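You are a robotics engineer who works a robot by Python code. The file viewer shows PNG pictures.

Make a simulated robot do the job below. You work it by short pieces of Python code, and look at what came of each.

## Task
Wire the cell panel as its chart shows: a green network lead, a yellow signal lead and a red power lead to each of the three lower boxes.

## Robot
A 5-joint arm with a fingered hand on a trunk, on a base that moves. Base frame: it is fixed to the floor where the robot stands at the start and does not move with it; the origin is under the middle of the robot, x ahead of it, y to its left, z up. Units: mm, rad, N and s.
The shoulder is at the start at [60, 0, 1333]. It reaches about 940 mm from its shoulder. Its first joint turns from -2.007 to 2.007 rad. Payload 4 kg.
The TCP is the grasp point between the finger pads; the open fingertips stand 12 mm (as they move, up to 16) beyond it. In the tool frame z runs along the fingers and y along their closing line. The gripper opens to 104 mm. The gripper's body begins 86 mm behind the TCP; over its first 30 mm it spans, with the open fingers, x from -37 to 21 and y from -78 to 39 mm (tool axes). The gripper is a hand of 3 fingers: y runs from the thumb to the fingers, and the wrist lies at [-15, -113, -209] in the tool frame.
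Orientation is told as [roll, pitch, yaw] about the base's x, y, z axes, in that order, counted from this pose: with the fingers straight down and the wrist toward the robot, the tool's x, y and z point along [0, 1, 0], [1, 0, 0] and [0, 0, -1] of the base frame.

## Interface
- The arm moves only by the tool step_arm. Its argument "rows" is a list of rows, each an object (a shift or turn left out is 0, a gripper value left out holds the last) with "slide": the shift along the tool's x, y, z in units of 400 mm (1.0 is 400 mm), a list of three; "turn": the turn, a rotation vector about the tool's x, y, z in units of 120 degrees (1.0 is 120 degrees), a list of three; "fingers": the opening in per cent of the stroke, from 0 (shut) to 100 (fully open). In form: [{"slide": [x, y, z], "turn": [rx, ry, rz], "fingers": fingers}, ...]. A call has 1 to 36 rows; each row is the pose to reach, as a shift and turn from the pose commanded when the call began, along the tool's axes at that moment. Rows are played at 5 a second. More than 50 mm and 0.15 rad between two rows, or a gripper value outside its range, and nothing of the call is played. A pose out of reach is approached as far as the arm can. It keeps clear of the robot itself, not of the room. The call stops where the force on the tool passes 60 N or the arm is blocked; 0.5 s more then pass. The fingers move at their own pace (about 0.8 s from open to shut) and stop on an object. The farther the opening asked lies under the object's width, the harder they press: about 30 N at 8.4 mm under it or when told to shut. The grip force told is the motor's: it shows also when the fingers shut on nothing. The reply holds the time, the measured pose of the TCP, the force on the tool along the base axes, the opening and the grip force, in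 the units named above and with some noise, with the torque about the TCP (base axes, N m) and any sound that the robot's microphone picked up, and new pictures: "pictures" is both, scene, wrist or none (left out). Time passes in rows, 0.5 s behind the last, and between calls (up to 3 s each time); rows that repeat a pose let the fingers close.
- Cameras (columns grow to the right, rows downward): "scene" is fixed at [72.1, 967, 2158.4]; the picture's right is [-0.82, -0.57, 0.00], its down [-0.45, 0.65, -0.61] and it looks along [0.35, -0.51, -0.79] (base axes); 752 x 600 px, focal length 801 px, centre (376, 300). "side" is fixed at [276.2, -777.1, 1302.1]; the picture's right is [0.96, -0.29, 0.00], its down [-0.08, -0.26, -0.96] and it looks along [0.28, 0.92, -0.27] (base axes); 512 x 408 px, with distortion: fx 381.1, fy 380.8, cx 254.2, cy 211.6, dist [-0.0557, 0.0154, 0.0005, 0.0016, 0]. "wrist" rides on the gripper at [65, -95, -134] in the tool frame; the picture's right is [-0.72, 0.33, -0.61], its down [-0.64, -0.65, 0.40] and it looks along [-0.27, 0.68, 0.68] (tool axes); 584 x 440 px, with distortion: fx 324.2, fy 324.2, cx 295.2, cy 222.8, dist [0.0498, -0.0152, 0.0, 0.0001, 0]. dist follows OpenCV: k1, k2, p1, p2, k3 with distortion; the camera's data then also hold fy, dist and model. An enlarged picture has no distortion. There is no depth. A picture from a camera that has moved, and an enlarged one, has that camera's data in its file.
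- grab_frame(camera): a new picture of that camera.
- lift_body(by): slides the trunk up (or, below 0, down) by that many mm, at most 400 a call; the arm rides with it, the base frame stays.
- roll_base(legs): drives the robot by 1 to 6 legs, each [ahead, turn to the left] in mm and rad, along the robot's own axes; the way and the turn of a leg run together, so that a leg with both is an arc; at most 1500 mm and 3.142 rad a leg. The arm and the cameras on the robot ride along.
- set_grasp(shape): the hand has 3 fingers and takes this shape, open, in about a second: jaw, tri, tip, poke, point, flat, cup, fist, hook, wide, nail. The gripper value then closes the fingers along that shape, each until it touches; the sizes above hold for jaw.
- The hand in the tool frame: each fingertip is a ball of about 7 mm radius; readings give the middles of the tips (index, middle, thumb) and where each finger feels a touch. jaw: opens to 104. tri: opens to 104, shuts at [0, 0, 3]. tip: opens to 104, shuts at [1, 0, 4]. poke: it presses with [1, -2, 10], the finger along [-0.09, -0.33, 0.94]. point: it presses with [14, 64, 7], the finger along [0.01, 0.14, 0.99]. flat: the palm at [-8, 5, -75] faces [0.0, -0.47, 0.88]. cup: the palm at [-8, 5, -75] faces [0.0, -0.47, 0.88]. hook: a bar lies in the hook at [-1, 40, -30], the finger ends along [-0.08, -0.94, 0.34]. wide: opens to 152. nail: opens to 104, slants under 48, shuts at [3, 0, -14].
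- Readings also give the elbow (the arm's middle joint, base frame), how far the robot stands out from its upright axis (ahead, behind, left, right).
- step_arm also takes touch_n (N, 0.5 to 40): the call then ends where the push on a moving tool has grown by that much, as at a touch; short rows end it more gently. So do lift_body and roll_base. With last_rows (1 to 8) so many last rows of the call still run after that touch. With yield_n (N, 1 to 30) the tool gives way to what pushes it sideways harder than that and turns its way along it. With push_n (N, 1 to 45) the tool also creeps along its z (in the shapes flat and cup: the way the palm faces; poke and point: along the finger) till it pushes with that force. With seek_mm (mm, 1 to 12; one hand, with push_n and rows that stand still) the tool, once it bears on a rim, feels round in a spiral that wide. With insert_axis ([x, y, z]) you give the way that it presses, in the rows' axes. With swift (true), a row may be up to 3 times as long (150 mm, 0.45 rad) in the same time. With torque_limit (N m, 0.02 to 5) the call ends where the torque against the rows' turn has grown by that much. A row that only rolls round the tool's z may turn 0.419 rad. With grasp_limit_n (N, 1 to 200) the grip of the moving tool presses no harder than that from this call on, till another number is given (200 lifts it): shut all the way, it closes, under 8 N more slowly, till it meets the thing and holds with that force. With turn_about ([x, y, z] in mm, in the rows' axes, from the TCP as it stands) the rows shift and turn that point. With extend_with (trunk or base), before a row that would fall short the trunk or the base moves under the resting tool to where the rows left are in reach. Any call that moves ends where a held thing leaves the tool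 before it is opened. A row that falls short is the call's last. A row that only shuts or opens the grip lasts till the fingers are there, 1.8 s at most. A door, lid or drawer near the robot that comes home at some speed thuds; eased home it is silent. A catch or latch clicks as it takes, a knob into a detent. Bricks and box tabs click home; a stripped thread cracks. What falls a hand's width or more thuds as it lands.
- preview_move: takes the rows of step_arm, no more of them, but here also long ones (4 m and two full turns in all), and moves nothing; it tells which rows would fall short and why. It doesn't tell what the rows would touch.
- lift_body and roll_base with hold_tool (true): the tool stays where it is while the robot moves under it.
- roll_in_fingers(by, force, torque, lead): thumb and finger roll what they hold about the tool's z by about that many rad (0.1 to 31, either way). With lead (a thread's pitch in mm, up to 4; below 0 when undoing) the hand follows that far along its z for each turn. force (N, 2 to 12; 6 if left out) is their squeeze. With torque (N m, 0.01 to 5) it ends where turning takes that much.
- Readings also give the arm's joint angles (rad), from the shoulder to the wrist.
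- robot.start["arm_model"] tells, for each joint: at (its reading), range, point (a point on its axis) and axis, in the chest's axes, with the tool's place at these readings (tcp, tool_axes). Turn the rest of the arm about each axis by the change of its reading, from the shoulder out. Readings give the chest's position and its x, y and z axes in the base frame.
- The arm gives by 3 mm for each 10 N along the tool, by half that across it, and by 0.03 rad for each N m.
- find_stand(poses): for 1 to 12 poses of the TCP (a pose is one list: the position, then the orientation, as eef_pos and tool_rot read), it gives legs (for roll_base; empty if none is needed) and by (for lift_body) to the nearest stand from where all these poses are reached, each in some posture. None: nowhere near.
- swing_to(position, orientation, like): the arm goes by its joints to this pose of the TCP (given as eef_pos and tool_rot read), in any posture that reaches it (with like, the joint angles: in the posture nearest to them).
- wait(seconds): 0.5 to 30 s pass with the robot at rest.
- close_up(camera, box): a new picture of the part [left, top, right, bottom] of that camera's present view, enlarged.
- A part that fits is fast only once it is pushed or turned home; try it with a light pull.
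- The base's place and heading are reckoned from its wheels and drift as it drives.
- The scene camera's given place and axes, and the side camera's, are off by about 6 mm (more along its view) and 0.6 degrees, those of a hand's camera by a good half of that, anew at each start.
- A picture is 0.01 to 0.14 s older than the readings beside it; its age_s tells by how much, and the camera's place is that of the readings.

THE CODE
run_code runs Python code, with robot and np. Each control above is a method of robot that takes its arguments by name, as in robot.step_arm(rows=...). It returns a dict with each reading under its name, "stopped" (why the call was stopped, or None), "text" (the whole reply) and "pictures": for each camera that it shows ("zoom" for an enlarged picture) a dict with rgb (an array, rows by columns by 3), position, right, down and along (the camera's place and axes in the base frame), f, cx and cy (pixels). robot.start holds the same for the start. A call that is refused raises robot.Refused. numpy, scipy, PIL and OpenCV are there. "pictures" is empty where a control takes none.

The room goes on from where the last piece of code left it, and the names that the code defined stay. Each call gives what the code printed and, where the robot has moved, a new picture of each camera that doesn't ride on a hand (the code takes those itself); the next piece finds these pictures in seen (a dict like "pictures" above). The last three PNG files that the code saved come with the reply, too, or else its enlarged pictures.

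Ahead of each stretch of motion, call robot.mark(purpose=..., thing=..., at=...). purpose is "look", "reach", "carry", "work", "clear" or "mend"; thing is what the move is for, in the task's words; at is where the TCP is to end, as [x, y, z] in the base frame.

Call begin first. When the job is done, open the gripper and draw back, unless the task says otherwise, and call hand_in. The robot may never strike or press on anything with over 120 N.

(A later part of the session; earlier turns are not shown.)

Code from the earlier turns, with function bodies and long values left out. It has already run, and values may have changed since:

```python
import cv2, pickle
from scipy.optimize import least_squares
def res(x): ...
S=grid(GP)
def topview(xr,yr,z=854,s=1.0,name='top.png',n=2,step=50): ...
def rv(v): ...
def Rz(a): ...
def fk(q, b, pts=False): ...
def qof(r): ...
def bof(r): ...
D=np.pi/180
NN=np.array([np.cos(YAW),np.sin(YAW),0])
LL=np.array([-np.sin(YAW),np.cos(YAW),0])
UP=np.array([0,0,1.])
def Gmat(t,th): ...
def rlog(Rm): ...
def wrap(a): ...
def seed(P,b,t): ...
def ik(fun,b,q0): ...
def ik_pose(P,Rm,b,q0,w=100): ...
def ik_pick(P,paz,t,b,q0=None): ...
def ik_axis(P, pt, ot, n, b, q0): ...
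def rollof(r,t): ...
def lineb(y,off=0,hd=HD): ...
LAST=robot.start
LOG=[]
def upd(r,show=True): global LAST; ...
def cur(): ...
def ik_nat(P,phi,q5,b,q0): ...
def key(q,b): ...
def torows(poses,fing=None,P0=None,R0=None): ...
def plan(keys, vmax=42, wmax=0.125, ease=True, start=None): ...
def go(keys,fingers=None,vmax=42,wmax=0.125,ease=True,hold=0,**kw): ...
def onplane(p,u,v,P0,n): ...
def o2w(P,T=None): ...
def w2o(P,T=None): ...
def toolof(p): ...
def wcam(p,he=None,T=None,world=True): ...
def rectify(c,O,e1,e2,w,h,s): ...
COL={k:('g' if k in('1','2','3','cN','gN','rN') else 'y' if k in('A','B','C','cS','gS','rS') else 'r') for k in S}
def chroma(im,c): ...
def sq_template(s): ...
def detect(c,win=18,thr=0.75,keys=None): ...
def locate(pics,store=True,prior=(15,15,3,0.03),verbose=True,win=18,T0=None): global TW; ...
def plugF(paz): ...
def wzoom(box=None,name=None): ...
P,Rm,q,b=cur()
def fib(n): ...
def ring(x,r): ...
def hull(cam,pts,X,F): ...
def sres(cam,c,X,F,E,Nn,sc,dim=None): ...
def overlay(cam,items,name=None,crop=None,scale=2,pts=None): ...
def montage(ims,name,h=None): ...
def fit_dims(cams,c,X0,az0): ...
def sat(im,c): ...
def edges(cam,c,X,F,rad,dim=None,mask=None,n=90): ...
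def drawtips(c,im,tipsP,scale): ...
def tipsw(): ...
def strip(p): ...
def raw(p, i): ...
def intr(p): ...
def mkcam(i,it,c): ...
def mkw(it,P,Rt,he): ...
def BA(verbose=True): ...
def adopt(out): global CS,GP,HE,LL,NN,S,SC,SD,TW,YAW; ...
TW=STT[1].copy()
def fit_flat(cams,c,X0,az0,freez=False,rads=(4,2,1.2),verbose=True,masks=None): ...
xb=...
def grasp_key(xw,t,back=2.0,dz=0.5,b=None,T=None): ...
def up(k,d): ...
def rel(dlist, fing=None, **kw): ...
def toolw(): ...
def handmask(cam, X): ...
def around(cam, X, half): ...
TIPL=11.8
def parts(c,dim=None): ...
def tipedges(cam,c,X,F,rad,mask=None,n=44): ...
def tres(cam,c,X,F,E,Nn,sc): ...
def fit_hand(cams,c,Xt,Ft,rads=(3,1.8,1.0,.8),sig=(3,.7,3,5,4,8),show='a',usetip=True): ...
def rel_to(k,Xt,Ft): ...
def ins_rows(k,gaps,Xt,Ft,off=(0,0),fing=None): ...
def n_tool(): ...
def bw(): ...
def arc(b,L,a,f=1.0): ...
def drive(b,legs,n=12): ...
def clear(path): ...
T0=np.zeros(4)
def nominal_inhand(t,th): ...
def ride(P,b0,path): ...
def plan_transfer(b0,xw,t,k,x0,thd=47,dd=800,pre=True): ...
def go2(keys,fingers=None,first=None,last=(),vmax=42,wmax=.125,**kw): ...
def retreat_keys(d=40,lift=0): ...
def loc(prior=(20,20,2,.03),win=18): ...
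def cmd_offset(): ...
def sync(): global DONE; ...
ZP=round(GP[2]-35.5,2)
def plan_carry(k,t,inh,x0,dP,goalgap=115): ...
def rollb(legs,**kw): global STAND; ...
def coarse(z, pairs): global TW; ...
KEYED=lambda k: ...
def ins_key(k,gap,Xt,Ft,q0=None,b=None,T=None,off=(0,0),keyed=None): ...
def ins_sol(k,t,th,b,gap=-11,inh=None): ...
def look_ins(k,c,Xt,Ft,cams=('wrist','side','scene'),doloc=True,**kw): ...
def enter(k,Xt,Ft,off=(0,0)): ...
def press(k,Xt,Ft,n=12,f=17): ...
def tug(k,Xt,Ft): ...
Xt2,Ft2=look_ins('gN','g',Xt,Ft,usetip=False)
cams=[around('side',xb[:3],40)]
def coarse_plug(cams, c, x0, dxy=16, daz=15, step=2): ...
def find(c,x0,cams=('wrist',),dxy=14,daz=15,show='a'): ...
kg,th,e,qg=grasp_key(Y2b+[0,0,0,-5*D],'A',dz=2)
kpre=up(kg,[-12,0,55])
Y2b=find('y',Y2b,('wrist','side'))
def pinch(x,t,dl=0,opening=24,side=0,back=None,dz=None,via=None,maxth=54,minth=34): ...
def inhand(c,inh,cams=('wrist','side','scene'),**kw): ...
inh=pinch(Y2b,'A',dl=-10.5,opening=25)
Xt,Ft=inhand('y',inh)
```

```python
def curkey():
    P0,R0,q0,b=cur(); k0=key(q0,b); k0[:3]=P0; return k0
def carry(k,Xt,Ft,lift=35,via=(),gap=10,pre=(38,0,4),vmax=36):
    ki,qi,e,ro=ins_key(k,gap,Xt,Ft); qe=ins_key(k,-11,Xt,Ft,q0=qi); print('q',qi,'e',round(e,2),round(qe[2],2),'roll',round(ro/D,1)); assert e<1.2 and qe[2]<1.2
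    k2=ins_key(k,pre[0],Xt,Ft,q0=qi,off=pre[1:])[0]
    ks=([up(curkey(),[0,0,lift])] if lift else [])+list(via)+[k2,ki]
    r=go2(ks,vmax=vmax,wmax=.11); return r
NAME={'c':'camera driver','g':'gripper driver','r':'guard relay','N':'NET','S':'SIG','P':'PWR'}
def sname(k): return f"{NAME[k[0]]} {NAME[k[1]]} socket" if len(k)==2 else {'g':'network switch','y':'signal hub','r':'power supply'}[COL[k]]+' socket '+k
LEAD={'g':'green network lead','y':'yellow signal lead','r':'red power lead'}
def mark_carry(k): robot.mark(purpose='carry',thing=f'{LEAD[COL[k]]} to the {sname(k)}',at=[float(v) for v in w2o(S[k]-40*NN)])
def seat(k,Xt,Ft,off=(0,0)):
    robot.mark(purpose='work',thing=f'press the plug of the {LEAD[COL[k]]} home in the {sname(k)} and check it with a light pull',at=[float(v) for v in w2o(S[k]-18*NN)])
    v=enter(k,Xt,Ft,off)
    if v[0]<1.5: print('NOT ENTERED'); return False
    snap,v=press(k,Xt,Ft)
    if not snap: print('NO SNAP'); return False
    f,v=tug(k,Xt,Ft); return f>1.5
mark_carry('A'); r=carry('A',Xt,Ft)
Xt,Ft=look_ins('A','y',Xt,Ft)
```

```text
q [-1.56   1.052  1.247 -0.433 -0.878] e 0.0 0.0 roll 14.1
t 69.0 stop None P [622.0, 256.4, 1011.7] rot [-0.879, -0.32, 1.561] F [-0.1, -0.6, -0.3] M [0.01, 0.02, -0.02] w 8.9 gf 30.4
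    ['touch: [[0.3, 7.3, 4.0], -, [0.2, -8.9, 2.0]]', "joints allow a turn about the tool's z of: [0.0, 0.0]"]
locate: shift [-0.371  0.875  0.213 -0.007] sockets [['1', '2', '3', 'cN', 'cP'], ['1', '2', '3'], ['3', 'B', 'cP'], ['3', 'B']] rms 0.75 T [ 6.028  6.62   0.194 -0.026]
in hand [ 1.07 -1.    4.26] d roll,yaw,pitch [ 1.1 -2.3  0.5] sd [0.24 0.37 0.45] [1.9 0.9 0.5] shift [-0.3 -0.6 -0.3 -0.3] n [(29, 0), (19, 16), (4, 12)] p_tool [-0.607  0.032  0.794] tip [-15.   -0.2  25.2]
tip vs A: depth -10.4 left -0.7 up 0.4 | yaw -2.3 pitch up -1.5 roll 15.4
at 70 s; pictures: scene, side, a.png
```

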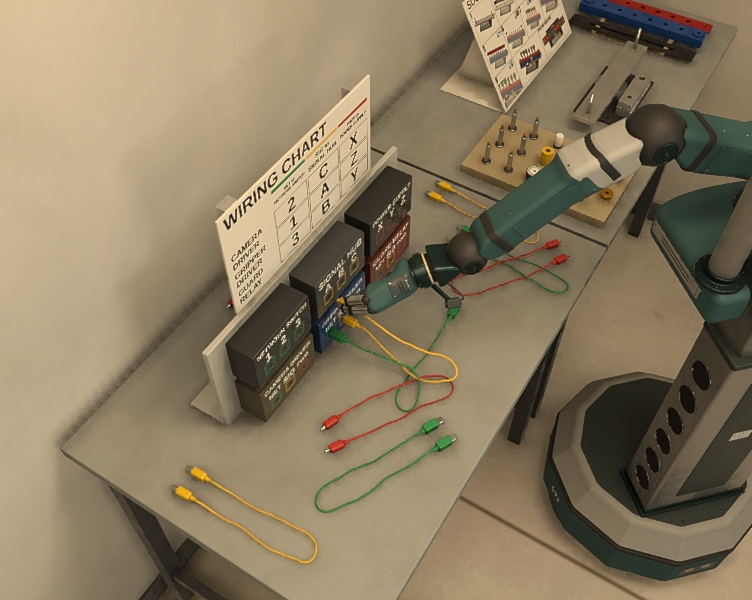

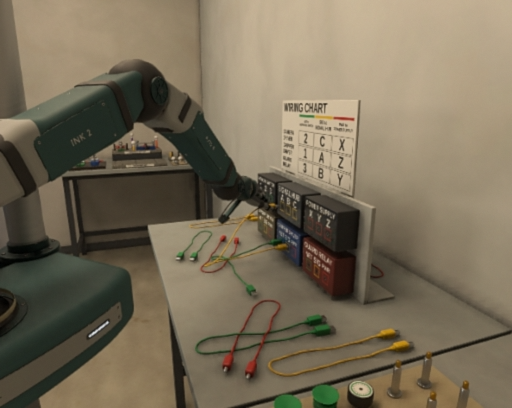

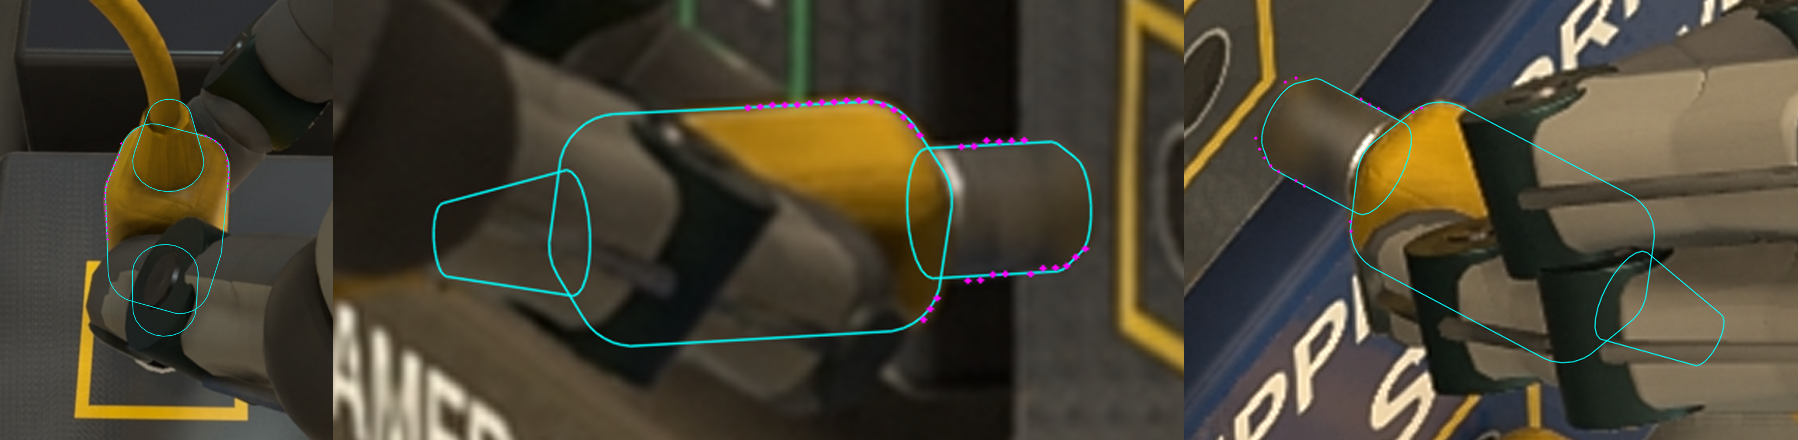

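```python
ok=seat('A',Xt,Ft); print(ok)
Xt2,Ft2=look_ins('A','y',Xt,Ft,usetip=False)
_=topview((280,780),(-380,720),z=853,s=1.2,n=3,name='b.png')
```

```text
tip vs A: depth -10.4 left -0.7 up 0.4 | yaw -2.3 pitch up -1.5 roll 15.4
Traceback (most recent call last):
  File "code54", line 2, in <module>
    ok=seat('A',Xt,Ft); print(ok)
  File "code53", line 15, in seat
    v=enter(k,Xt,Ft,off)
  File "code49", line 4, in enter
    r=upd(robot.step_arm(rows=ins_rows(k,gaps,Xt,Ft,off),touch_n=3.5),False)
          ~~~~~~~~~~~~~~^^^^^^^^^^^^^^^^^^^^^^^^^^^^^^^^^^^^^^^^^^^^^
Refused: row 1 steps farther than a row can; nothing moved
at 70 s; pictures: scene, side
```

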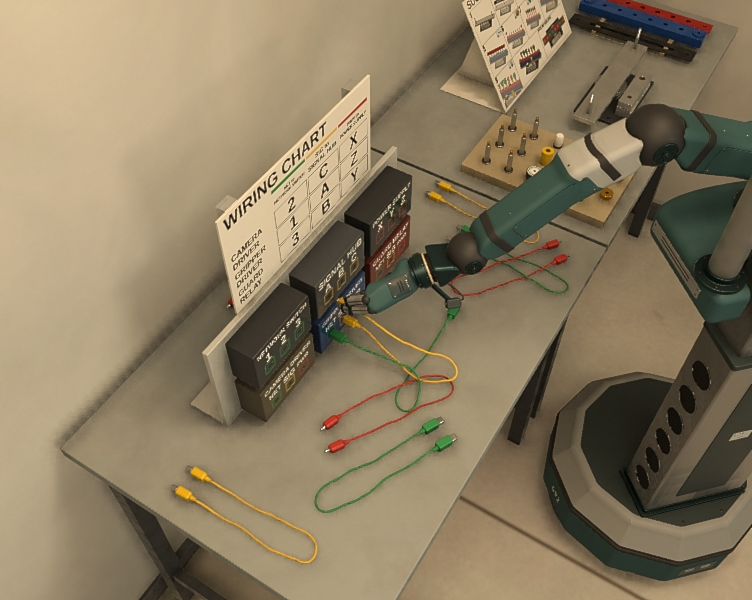

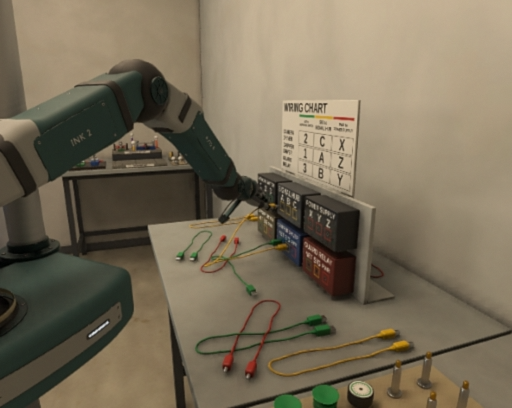

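```python
def ins_rows(k,gaps,Xt,Ft,off=(0,0),fing=None):
    P0,R0,q0,b=cur(); qf,_=ik_pose(P0,R0,b,q0); poses=[]; q=qf
    n=Rz(-TW[3])@NN; tip=Xt+Ft[:,0]*(14.6+TIPL); keyed=KEYED(k); Rf=fk(qf,b)[1]
    for i,g in enumerate(gaps):
        Pt=w2o(S[k]-g*NN+off[0]*LL+off[1]*UP)
        q,e=ik(lambda p,r:np.r_[p+r@tip-Pt,20*(r@Ft[:,0]-n),(r@Ft[:,1])[2]*16 if keyed else 0,rlog(r@Rf.T)*(3 if keyed else 6)],b,q)
        Rr=fk(q,b)[1]
        if i==0 and len(gaps)>3: Rr=rv(rlog(Rr@Rf.T)*.6)@Rf
        Rr=Rr@Rf.T@R0
        poses.append((Pt-Rr@tip,Rr))
    return torows(poses,fing)
rows=ins_rows('A',[8,4.5,2,.5,-1,-2.5,-4,-5.5],Xt,Ft); print([(np.round(np.array(r['slide'])*400,1).tolist(),np.round(np.array(r['turn'])*120,1).tolist()) for r in rows])
ok=seat('A',Xt,Ft); print(ok)
Xt2,Ft2=look_ins('A','y',Xt,Ft,usetip=False)
_=topview((280,780),(-380,720),z=853,s=1.2,n=3,name='b.png')
```

```text
[([-0.6, 0.3, 2.5], [0.5, -0.8, -2.3]), ([-2.5, 0.4, 5.4], [1.1, -1.4, -4.0]), ([-4.1, 0.6, 7.4], [1.3, -1.5, -4.1]), ([-5.0, 0.8, 8.5], [1.4, -1.5, -4.2]), ([-5.9, 0.9, 9.7], [1.5, -1.5, -4.3]), ([-6.8, 1.1, 10.9], [1.6, -1.5, -4.4]), ([-7.7, 1.2, 12.1], [1.7, -1.6, -4.5]), ([-8.6, 1.3, 13.3], [1.8, -1.6, -4.5])]
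tip vs A: depth -10.4 left -0.7 up 0.4 | yaw -2.3 pitch up -1.5 roll 15.4
enter: stop True F [-0.8, 0.9, 0.3] gf 30.3 None
tip vs A: depth 2.1 left -0.2 up -1.5 | yaw -1.4 pitch up 0.5 roll 10.8
press: stop None F [-17.0, -1.0, 1.7] gf 30.1 w 9.0 []
tip vs A: depth 8.5 left 2.1 up 0.9 | yaw -1.7 pitch up 0.3 roll 10.4
NO SNAP
False
locate: shift [ 0.239 -1.624 -0.442  0.002] sockets [['1', '2', '3', 'cN', 'cP'], ['1', '2', '3'], ['B'], ['B']] rms 1.12 T [ 6.572  3.944 -0.248 -0.024]
in hand [ 2.94 -0.88  3.87] d roll,yaw,pitch [ 4.5 -5.   1.6] sd [0.28 0.44 0.53] [1.8 2.2 0.9] shift [-0.1 -1.  -0.3 -0.5] n [(28, 0), (18, 0), (5, 0)] p_tool [-0.586 -0.055  0.809] tip [-12.5  -2.3  25.2]
tip vs A: depth 6.9 left -0.7 up -2.0 | yaw -6.1 pitch up -2.3 roll 14.9
at 74 s; pictures: scene, side, a.png, b.png
```

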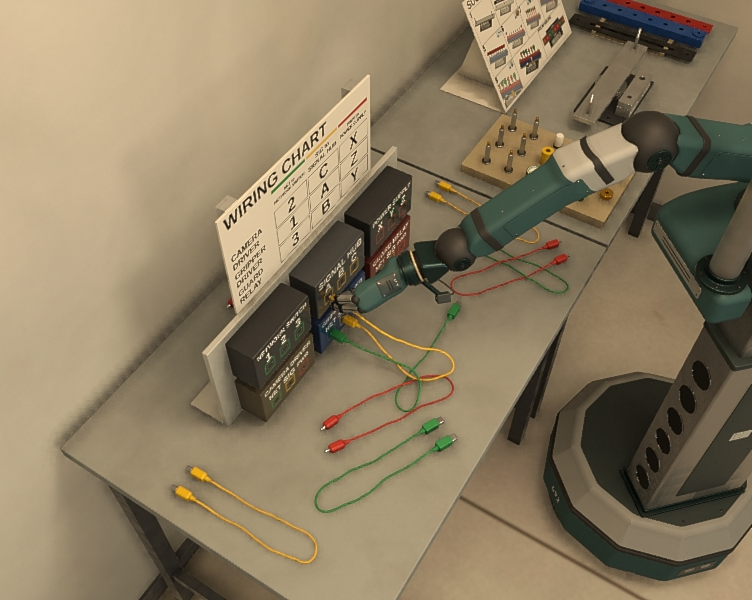

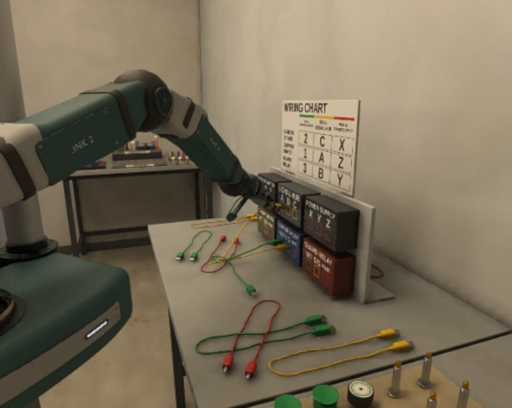

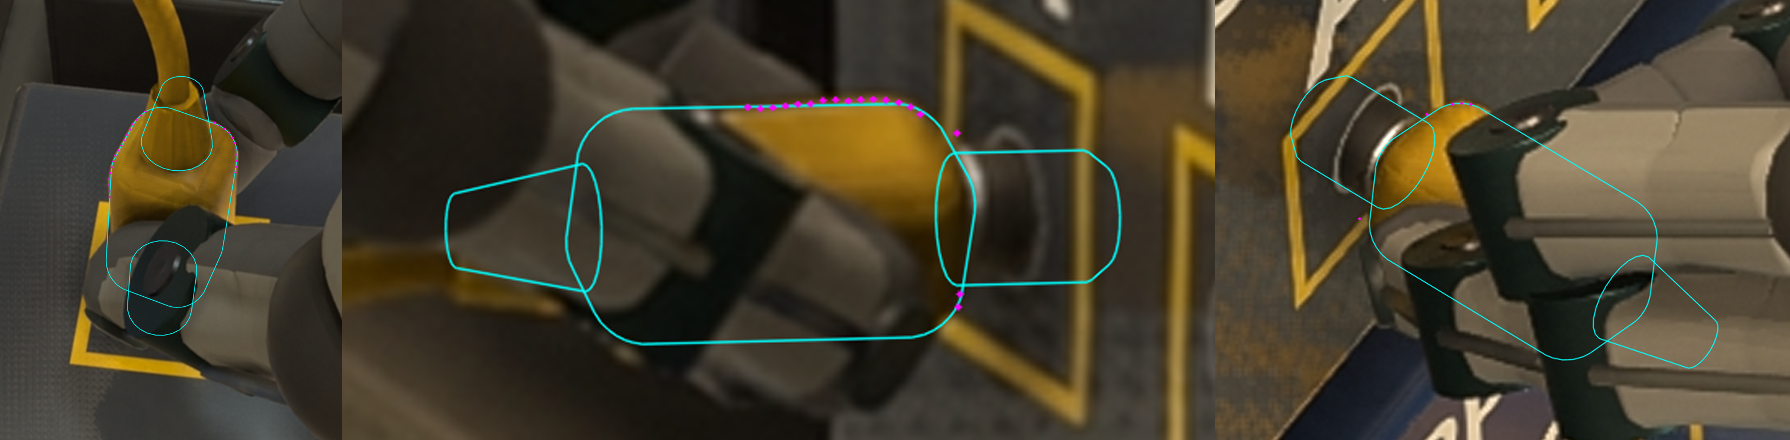

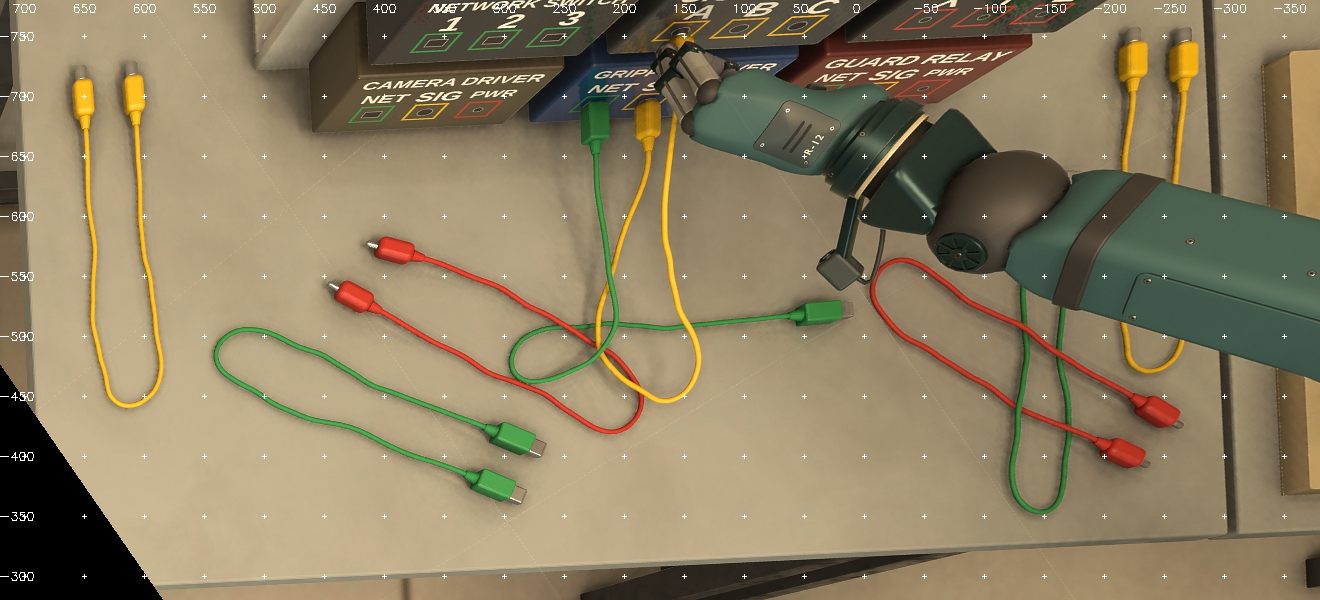

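```python
Xt,Ft=Xt2,Ft2
sl=[float(v) for v in cur()[1].T@(Rz(-TW[3])@(-1.2*LL-0.5*UP))/400]
r=upd(robot.step_arm(rows=[{'slide':sl}]*10,push_n=23,insert_axis=n_tool()))
Xt2,Ft2=look_ins('A','y',Xt,Ft,usetip=False)
```

```text
t 74.8 stop None P [640.8, 260.5, 1011.0] rot [-0.917, -0.238, 1.581] F [-17.9, -1.1, 2.0] M [-0.04, 0.03, 0.04] w 9.0 gf 30.3
    ['touch: [[1.8, 6.9, 3.8], -, [2.8, -8.4, 2.0]]', "out of reach, approached as far as the arm can: row 1 (row 1: the arm can't take that pose from this posture; short by 0.0 mm and 0.0 rad)", "joints allow a turn about the tool's z of: [0.0, 0.0]"]
locate: shift [ 0.102 -0.195 -0.242  0.001] sockets [['1', '2', '3', 'cN', 'cP'], ['1', '2', '3'], ['B'], ['B']] rms 0.48 T [ 6.844  3.167 -0.49  -0.023]
in hand [ 2.72 -1.09  3.37] d roll,yaw,pitch [-0.8  0.8 -2.1] sd [0.35 0.5  0.69] [2.4 2.8 1.9] shift [-0.2 -0.5 -0.2 -0.1] n [(27, 0), (17, 0), (4, 0)] p_tool [-0.615 -0.042  0.787] tip [-13.5  -2.2  24.2]
tip vs A: depth 6.9 left -1.0 up -0.9 | yaw -5.9 pitch up -0.0 roll 14.3
at 75 s; pictures: scene, side, a.png
```

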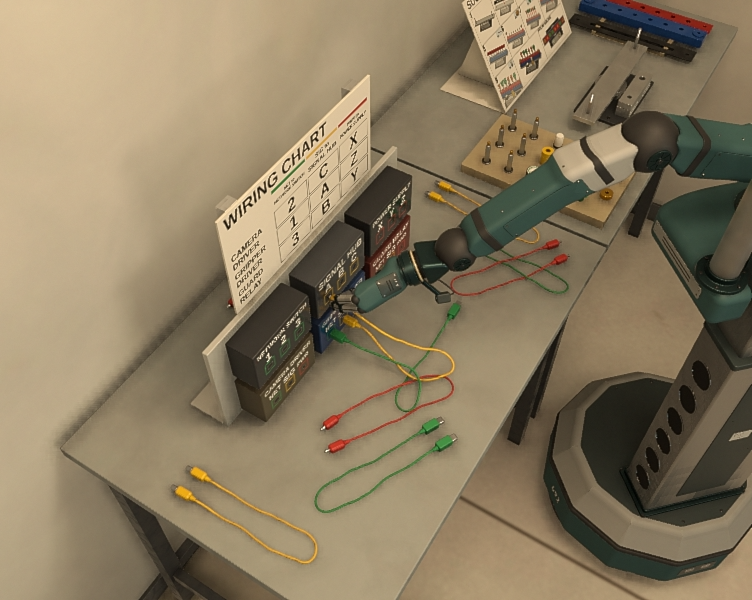

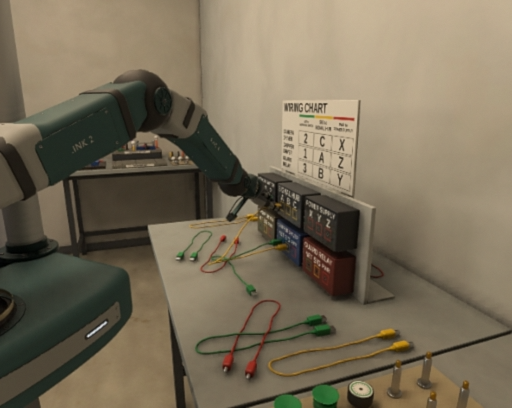

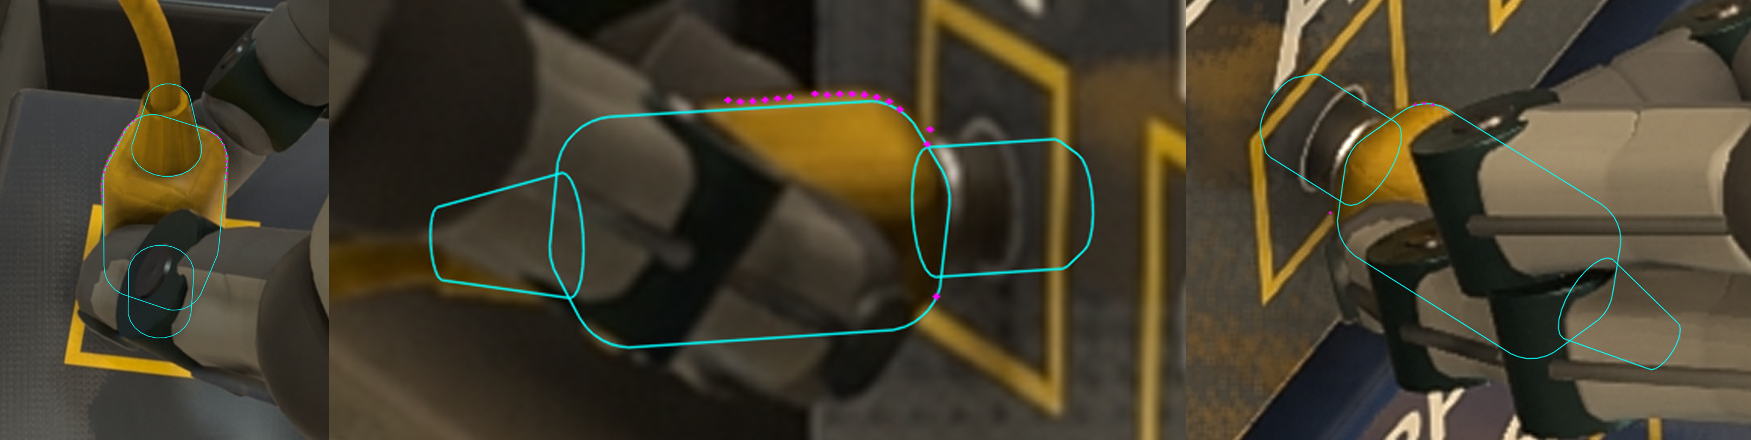

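```python
for l in LOG[-3:]: print(l['clock'],l['stopped'],[x for x in l['text'].split('\n') if 'reach' in x or 'mean' in x])
for s_ in([0,0,0],[.5,0,0],[0,0,-.5],[5,0,0]):
    r_=robot.preview_move(rows=[{'slide':s_}]); print(r_['text'],list(r_.keys()))
P,Rt=cur()[:2]; print(P+np.array(LAST['fingertips'])@Rt.T, Rt)
```

```text
71.7 stopped in row 8: the force on the tool changed by as much as was asked; the commanded pose now lies on the row's line, as far along as the tool got []
74.2 None ['mean force: [-12.67, -1.4, 1.17]']
74.8 None ["out of reach, approached as far as the arm can: row 1 (row 1: the arm can't take that pose from this posture; short by 0.0 mm and 0.0 rad)"]
every row is in reach
fingertips at the last pose, as now bent (base frame): [[651.0, 271.0, 1008.0], [609.0, 247.0, 1050.0], [649.0, 247.0, 1002.0]] ['stopped', 'text', 'every row is in reach', 'fingertips at the last pose, as now bent (base frame)', 'pictures']
would fall short: row 1 (row 1: the arm can't take that pose from this posture; short by 141.0 mm and 0.017 rad; no clear posture reaches the last pose from here; it does with the base -100.0 mm ahead and 0.0 to the left; with extend_with the robot looks for a place from which the rows are in reach)
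fingertips at the last pose, as now bent (base frame): [[529.0, 307.0, 854.0], [486.0, 282.0, 896.0], [526.0, 283.0, 848.0]] ['stopped', 'text', 'would fall short', 'fingertips at the last pose, as now bent (base frame)', 'pictures']
would fall short: row 1 (row 1: the arm can't take that pose from this posture; short by 127.0 mm and 0.017 rad; no clear posture reaches the last pose from here; with extend_with the robot looks for a place from which the rows are in reach)
fingertips at the last pose, as now bent (base frame): [[493.0, 239.0, 1127.0], [451.0, 215.0, 1168.0], [491.0, 216.0, 1121.0]] ['stopped', 'text', 'would fall short', 'fingertips at the last pose, as now bent (base frame)', 'pictures']
Traceback (most recent call last):
  File "code57", line 4, in <module>
    r_=robot.preview_move(rows=[{'slide':s_}]); print(r_['text'],list(r_.keys()))
Refused: 5 is not a number from -3.75 to 3.75
at 75 s; pictures: scene, side
```

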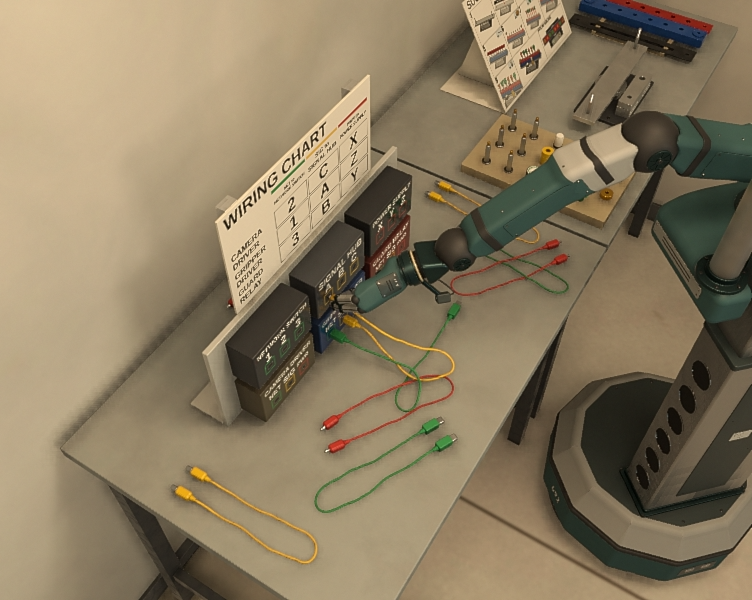

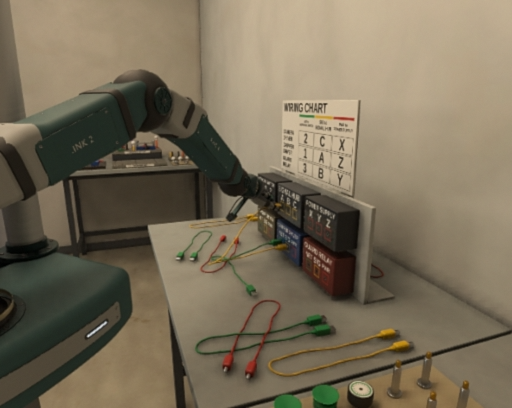

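```python
_CP={}
def cmdpose():
    if _CP.get('t')==len(LOG): return _CP['v']
    A=[];B=[]; ft=np.array(LAST['fingertips'])
    for s_ in np.array([[3.7,0,0],[-3.61,0.3,0],[0,3.7,0.2],[0.1,-3.63,0],[0,0,3.7],[0.2,0.1,-3.67]]):
        tp=np.array(robot.preview_move(rows=[{'slide':[float(v) for v in s_]}])['fingertips at the last pose, as now bent (base frame)'],float)
        A+=list(ft+s_*400); B+=list(tp)
    A=np.array(A);B=np.array(B); u_,_,v_=np.linalg.svd((B-B.mean(0)).T@(A-A.mean(0))); Rc=u_@v_; Pc=B.mean(0)-Rc@A.mean(0)
    _CP.update(t=len(LOG),v=(Pc,Rc)); return Pc,Rc
def infeas(P,Rm):
    q,e=ik_pose(P,Rm,cur()[3],cur()[2],w=5); return rlog(fk(q,cur()[3])[1]@Rm.T)
Pc,Rc=cmdpose(); Pm,Rm=cur()[:2]; print(Pc-Pm,rlog(Rc@Rm.T),'infeasible by',infeas(Pc,Rc),infeas(Pm,Rm))
def torows(poses,fing=None,keep=True):
    Pm,Rm=cur()[:2]; Pc,Rc=cmdpose(); rows=[]
    for i,(P,Rr) in enumerate(poses):
        row={'slide':[float(v) for v in Rc.T@(P-(Pm if keep else Pc))/400],'turn':[float(v) for v in rlog(Rc.T@Rr)/(120*D)]}
        if fing is not None: row['fingers']=float(fing[i] if np.ndim(fing) else fing)
        rows.append(row)
    return rows
def still_row(ahead,shift=np.zeros(3)):
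    # no shift, attitude made feasible for a place 'ahead' mm deeper
    Pc,Rc=cmdpose(); n=Rz(-TW[3])@NN; w=infeas(Pc+n*ahead,Rc)
    return {'slide':[float(v) for v in Rc.T@shift/400],'turn':[float(v) for v in Rc.T@w/(120*D)]}
def n_tool(): return [float(v) for v in cmdpose()[1].T@(Rz(-TW[3])@NN)]
print(still_row(3))
```

```text
[ 7.93  -1.062 -1.549] [0.003 0.003 0.007] infeasible by [-0.003 -0.004 -0.012] [0.    0.001 0.002]
{'slide': [0.0, 0.0, 0.0], 'turn': [0.00599777485681624, -0.00352377092552406, 0.0023236031390385854]}
at 75 s; pictures: scene, side
```

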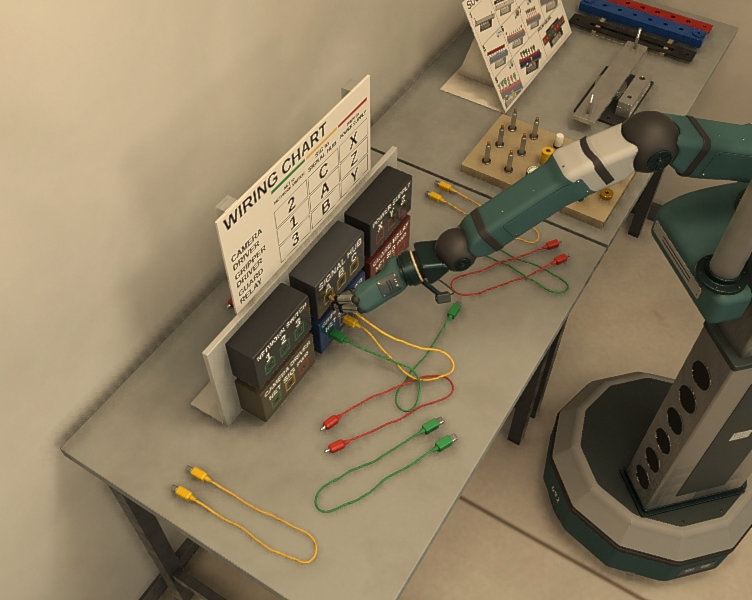

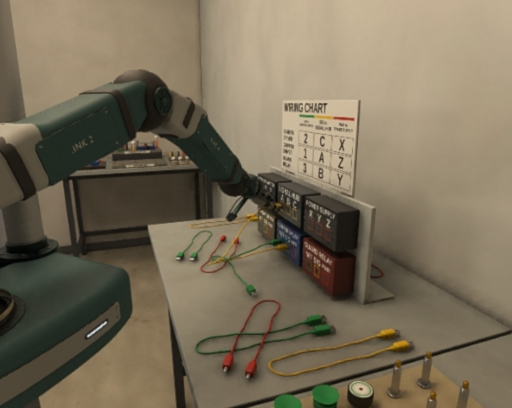

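```python
Xt,Ft=Xt2,Ft2
r=upd(robot.step_arm(rows=[still_row(3)]*9,push_n=23,insert_axis=n_tool()))
Xt2,Ft2=look_ins('A','y',Xt,Ft,usetip=False)
```

```text
t 76.8 stop None P [644.4, 259.0, 1011.4] rot [-0.917, -0.234, 1.578] F [-22.5, -3.2, 2.2] M [-0.05, 0.06, 0.07] w 9.8 gf 30.2
    ['mean force: [-19.59, -2.9, 2.8]', 'touch: [[0.7, 7.5, 4.7], -, [2.9, -9.2, 1.9]]', "joints allow a turn about the tool's z of: [0.0, 0.0]", 'heard: snap']
locate: shift [ 1.107  1.717  0.457 -0.001] sockets [['1', '2', '3', 'cN', 'cP'], ['1', '2', '3'], ['B'], ['B']] rms 0.4 T [ 7.874  5.148 -0.032 -0.023]
in hand [ 3.06 -1.7   2.64] d roll,yaw,pitch [-0.9  1.6  1. ] sd [0.3  0.54 0.6 ] [2.2 2.6 1. ] shift [-0.4 -0.6 -0.2 -0.1] n [(29, 0), (15, 0), (3, 0)] p_tool [-0.602 -0.014  0.798] tip [-12.8  -2.1  23.7]
tip vs A: depth 10.8 left -1.1 up -0.3 | yaw -4.3 pitch up -0.6 roll 13.2
at 77 s; pictures: scene, side, a.png
```

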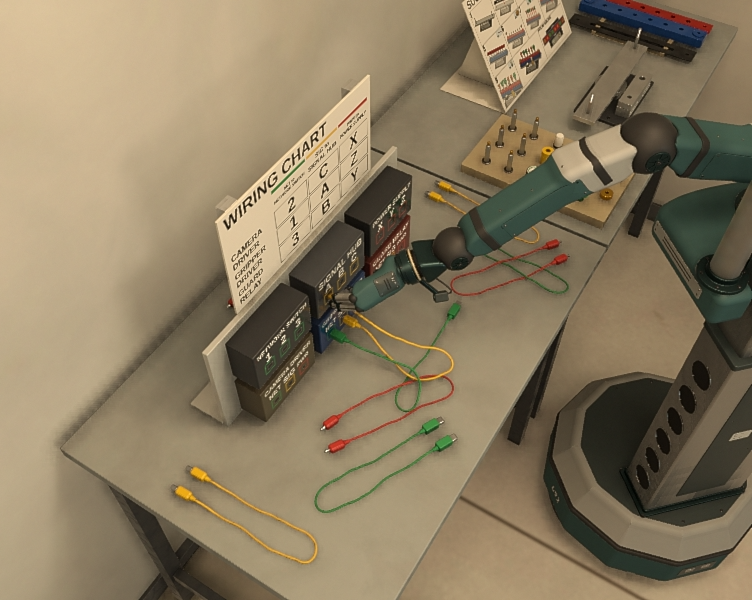

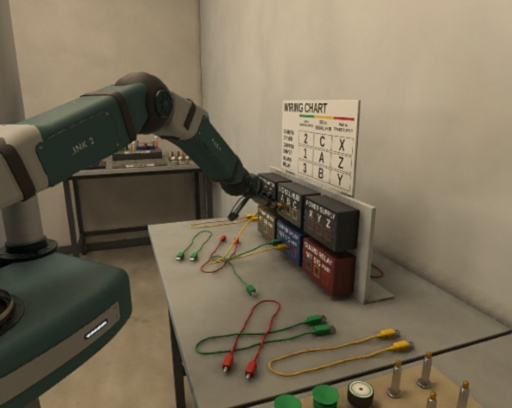

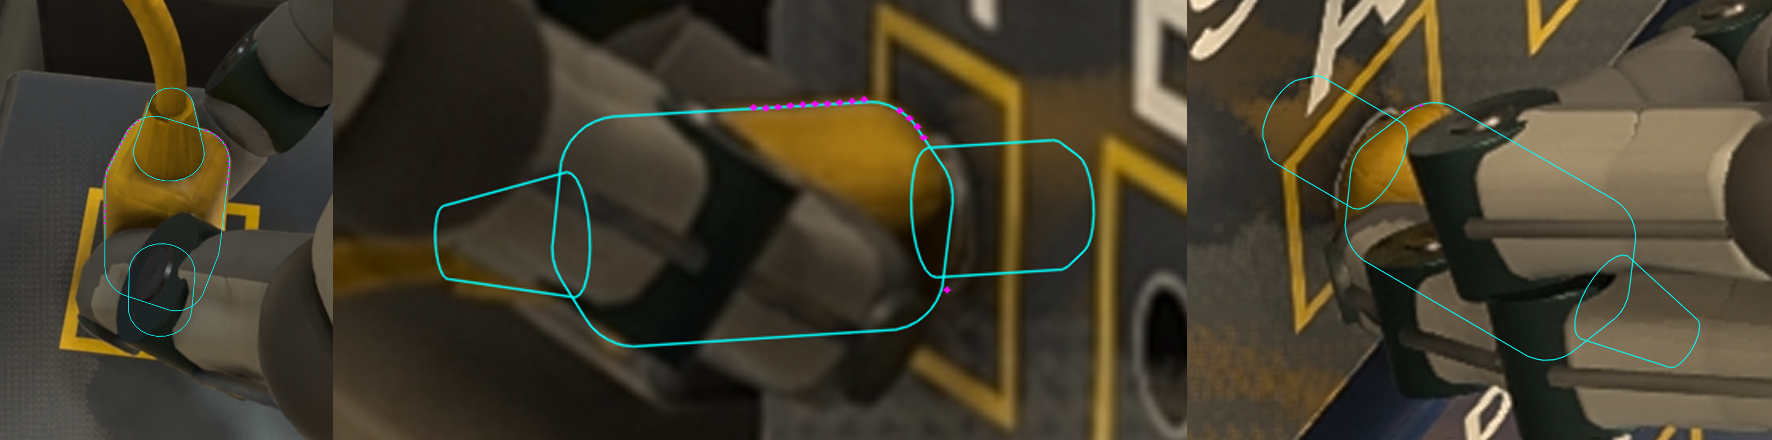

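```python
def press(k,Xt,Ft,n=11,f=22):
    r=upd(robot.step_arm(rows=[still_row(8)]*n,push_n=f,insert_axis=n_tool()),False)
    snap='snap' in r['text'] or 'click' in r['text']
    print('press: stop',r['stopped'],'F',r['force'],'gf',r['grasp_force'],'w',r['grip_width'],[l for l in r['text'].split('\n') if l.startswith(('heard','out of'))]); return snap,rel_to(k,Xt,Ft)
def tug(k,Xt,Ft):
    r=upd(robot.step_arm(rows=[still_row(-7)]*5,push_n=3,insert_axis=[-v for v in n_tool()]),False)
    f=np.array(r['force'])@(Rz(-TW[3])@NN); print('tug: pull',f.round(1),'stop',r['stopped'],[l for l in r['text'].split('\n') if l.startswith(('heard','mean','out of'))]); return f,rel_to(k,Xt,Ft)
Xt,Ft=Xt2,Ft2
f,v=tug('A',Xt,Ft)
G3a=find('g',np.array([611,-134,ZP,0]),('side',),show='a'); G3b=find('g',np.array([610,-174,ZP,0]),('side',),show='b')
def plan_pair(xw,t,k,x0,thd=46,bias=None):
    # x = base x,y,heading at the pick ; one leg to the socket's stand
    cz=bw()[3]
    def ev(x):
        b1=np.r_[x[:3],cz]; kg,th,e,qg=grasp_key(xw,t,b=b1,T=T0)
        p2=drive(b1,[x[3:]]); ki,qi,e2,ro=ins_sol(k,t,th,p2[-1])
        return b1,p2,th,qg,qi,ro,ride(xw[:3],b1,p2),e+e2
    def f(x):
        b1,p2,th,qg,qi,ro,hp,e=ev(x); goal=S[k]-110*NN
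        return np.r_[(th/D-thd)/3,ro/D*2,max(0,35-clear(p2))/3,max(0,.85-qi[2])*30,max(0,.85-qg[2])*30,max(0,abs(qg[0])-1.75)*50,max(0,abs(qi[0])-1.75)*50,(hp[-1]-goal)[:2]/80,max(0,hp[1:,0].max()-max(590,xw[0]))/20,x[3]/1000,x[4]/2,e,max(0,-150-p2[:,0].min())/60]
    x=least_squares(f,x0,x_scale=[100,100,.2,100,.2],diff_step=1e-3,max_nfev=40).x
    b1,p2,th,qg,qi,ro,hp,e=ev(x)
    print('b1',b1,'leg',x[3:],'th',round(th/D,1),'roll',round(ro/D,1),'qg',qg,'qi',qi,'\nb2',p2[-1],'clear',clear(p2).round(),'xmin',p2[:,0].min().round(),'hand',hp[::3,:2].round(0).tolist(),round(e,2))
    return b1,x[3:],qg
b1,leg,qg=plan_pair(G3a,'B','rN',[30,450,-1.45,-200,0.05])
```

```text
tug: pull 6.1 stop None ['mean force: [2.94, 1.22, 1.15]']
tip vs A: depth 8.5 left -0.8 up -2.7 | yaw -4.0 pitch up -0.4 roll 13.6
g [ 607.355 -128.202  858.62 ] az 5.6 med 0.06 rms 0.09 [65]
   score 0.93 moved [-3.6  5.8]
g [ 606.689 -167.329  858.62 ] az -0.0 med 0.06 rms 0.11 [65]
   score 0.94 moved [-3.3  6.7]
b1 [   9.255  379.178   -1.569 1182.1  ] leg [-293.157   -0.124] th 47.5 roll 0.0 qg [-0.871  1.189  1.402 -0.45   1.067] qi [-0.944  1.373  0.847 -0.079  1.067] 
b2 [  26.855  671.618   -1.693 1182.1  ] clear 35.0 xmin 9.0 hand [[607.0, -128.0], [592.0, -73.0], [579.0, -18.0], [567.0, 38.0], [558.0, 94.0]] 0.0
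at 78 s; pictures: scene, side, a.png, b.png
```

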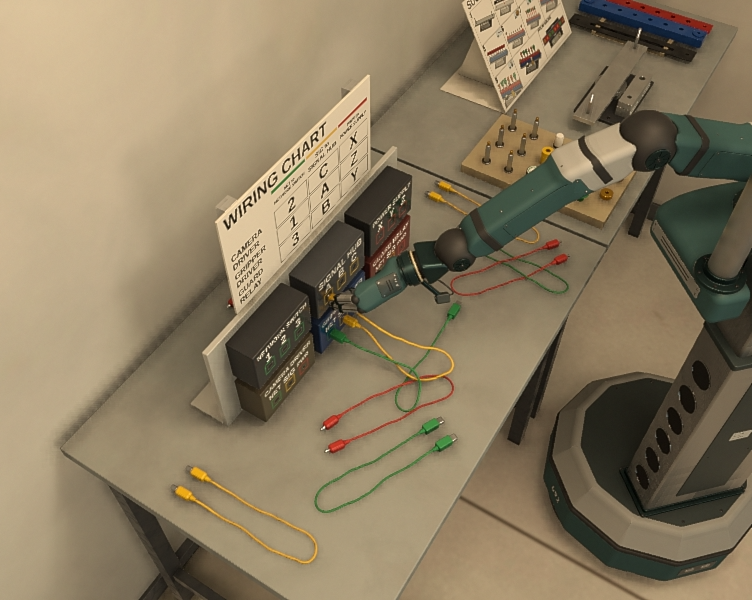

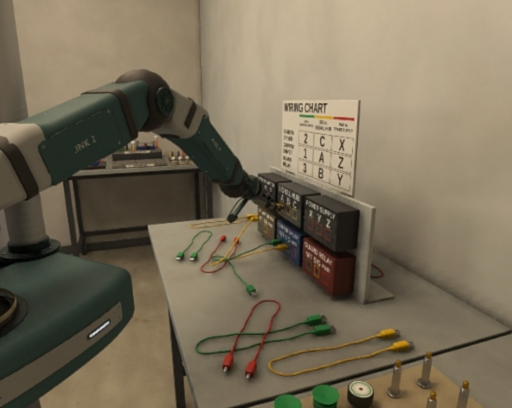

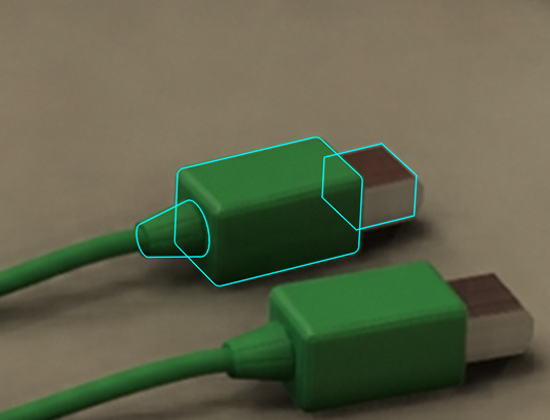

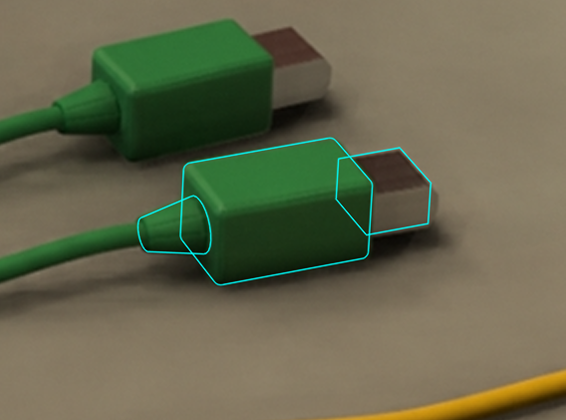

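```python
def panel_gap(P):
    d=np.atleast_2d(P)-S['gS']; x=-(d@NN); y=np.maximum(abs(d@LL)-300,0)
    return np.hypot(np.maximum(x,0),y)
def plan_route(b1,H0,H1,zr=1090,nlegs=2,mingap=110,inits=None,verbose=True,xmin=-200):
    # H0: where the hand leaves from, H1: where it is wanted (world). Finds legs and the hand's riding place.
    b0=bw(); best=None
    def ev(x):
        legs=x[2:].reshape(-1,2); p=drive(b0,legs,8); hp=ride(np.array([x[0],x[1],zr]),b0,p); return legs,p,hp
    def f(x):
        legs,p,hp=ev(x); sh=b0[:2]+60*np.array([np.cos(b0[2]),np.sin(b0[2])]); d=x[:2]-sh; rad=np.hypot(*d); j=wrap(np.arctan2(d[1],d[0])-b0[2])
        Lh=np.linalg.norm(np.diff(hp,axis=0),axis=1).sum()+np.linalg.norm(hp[0,:2]-H0[:2])+np.linalg.norm(hp[-1,:2]-H1[:2])
        return np.r_[(p[-1,:2]-b1[:2])/2,wrap(p[-1,2]-b1[2])*40,max(0,30-clear(p[2:]))/2,max(0,mingap-panel_gap(hp).min())/4,max(0,rad-760)/10,max(0,430-rad)/10,max(0,abs(j)-1.75)*30,np.sqrt(Lh/150),np.sqrt(abs(legs[:,0]).sum()/400+abs(legs[:,1]).sum()+.01),max(0,xmin-p[:,0].min())/30]
    dv=b1[:2]-b0[:2]; L=np.hypot(*dv); dirn=np.arctan2(dv[1],dv[0])
    if inits is None:
        inits=[]
        for sg in(1,-1):
            h=dirn if sg>0 else dirn+np.pi; a1=wrap(h-b0[2]); a2=wrap(b1[2]-h)
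            if nlegs==1: inits.append([sg*L,wrap(b1[2]-b0[2])])
            elif nlegs==2:
                for fr in(.15,.5,.85): inits.append([sg*L*fr,a1*1.3,sg*L*(1-fr),wrap(b1[2]-b0[2])-a1*1.3])
            else: inits.append([0,a1,sg*L,0,0,a2])
    for ini in inits:
        s=least_squares(f,np.r_[H0[0]-80,H0[1],ini],x_scale=[100,100]+[100,.2]*nlegs,max_nfev=120)
        if best is None or s.cost<best.cost: best=s
    legs,p,hp=ev(best.x)
    if verbose: print('legs',legs.round(3).tolist(),'cost',round(best.cost,1),'end err',(p[-1]-b1)[:3],'clear',clear(p).round(),'xmin',p[:,0].min().round(),'gap',panel_gap(hp).min().round(),'\nhand',hp[::2,:2].round().tolist())
    return legs,hp[0],p
H0=toolw()[0]; H1=G3a[:3]+[-30,0,0]
for n in(2,3): legs,Hr,p=plan_route(b1,H0,H1,nlegs=n)
```

```text
legs [[-630.798, -1.481], [-122.059, 0.637]] cost 6.5 end err [-0.035 -0.017 -0.002] clear 63.0 xmin -111.0 gap 232.0 
hand [[314.0, 12.0], [314.0, 12.0], [314.0, 12.0], [314.0, 12.0], [314.0, 12.0], [366.0, 95.0], [404.0, 186.0], [427.0, 281.0], [435.0, 379.0]]
legs [[-131.93, 1.248], [778.882, 1.831], [-14.929, 2.361]] cost 12.6 end err [-0.015 -0.03   6.281] clear 30.0 xmin -92.0 gap 233.0 
hand [[313.0, 11.0], [175.0, 100.0], [15.0, 143.0], [-150.0, 134.0], [-304.0, 75.0], [-304.0, 75.0], [-304.0, 75.0], [-304.0, 75.0], [-304.0, 75.0], [-83.0, -44.0], [167.0, -20.0], [362.0, 139.0], [435.0, 379.0]]
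at 78 s; pictures: none, as the robot has not moved
```

```python
def leave(k,Hr,phi=None,q5=None,opening=23,fingers=None,extra=(),d=55):
    # open, draw back along the fingers, and go on to Hr (world)
    k0=curkey(); kr=np.r_[w2o(Hr),k0[3] if phi is None else phi,k0[4] if q5 is None else q5]
    robot.mark(purpose='clear',thing=f'plug in the {sname(k)}',at=[float(v) for v in kr[:3]])
    poses,qs=plan(retreat_keys(d,8)+list(extra)+[kr],44,.13)
    rows=[dict(still_row(0),fingers=float(opening))]+torows(poses,opening,keep=False)
    assert len(rows)<=36,len(rows)
    return upd(robot.step_arm(rows=rows))
def hover(x,t,dl=0,h=55,backoff=18,opening=23,via=(),what=None):
    kg,th,e,qg=grasp_key(x+[0,0,0,dl*D],t,dz=2); print('theta',round(th/D,1),'q',qg,round(e,2))
    kpre=up(kg,np.r_[-backoff*plugF(x[3]-TW[3])[:2],h])
    if what: robot.mark(purpose='reach',thing=what,at=[float(v) for v in kg[:3]])
    P0=cur()[0]; ks=list(via)
    if P0[2]-kpre[2]>60: ks.append(up(kpre,np.r_[(P0-kpre[:3])[:2]*.2,(P0[2]-kpre[2])*.45]))
    poses,qs=plan(ks+[kpre],44,.13); r=None
    while poses:
        part,poses=poses[:36],poses[36:]; r=upd(robot.step_arm(rows=torows(part,opening,keep=False)))
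        if r['stopped'] or 'out of reach' in r['text']: break
    return r
legs,Hr,p=plan_route(b1,H0,H1,nlegs=2,verbose=False)
r=leave('A',Hr,phi=2.2,q5=0.0)
robot.mark(purpose='reach',thing='right green network lead, first plug',at=[float(v) for v in w2o(G3a[:3])])
r=rollb(legs)
wzoom(None,'a');
```

```text
t 82.5 stop None P [304.7, 11.7, 1091.0] rot [0.002, -0.294, 0.968] F [0.5, 0.6, 0.6] M [0.01, 0.02, -0.01] w 21.4 gf 0.0
    ["joints allow a turn about the tool's z of: [0.0, 0.0]"]
t 88.8 stop None P [430.5, 365.1, 1090.4] rot [0.002, -0.296, 0.103] F [0.7, -0.7, -0.3] M [-0.01, 0.03, 0.01] w 21.4 gf 0.0
    ['cut short: leg 1']
planned [   6.578  379.203   -1.571 1182.7  ] got [  20.023  368.764   -1.589 1182.7  ] err [ 13.445 -10.439  -0.019   0.   ]
at 89 s; pictures: scene, side, a.png
```

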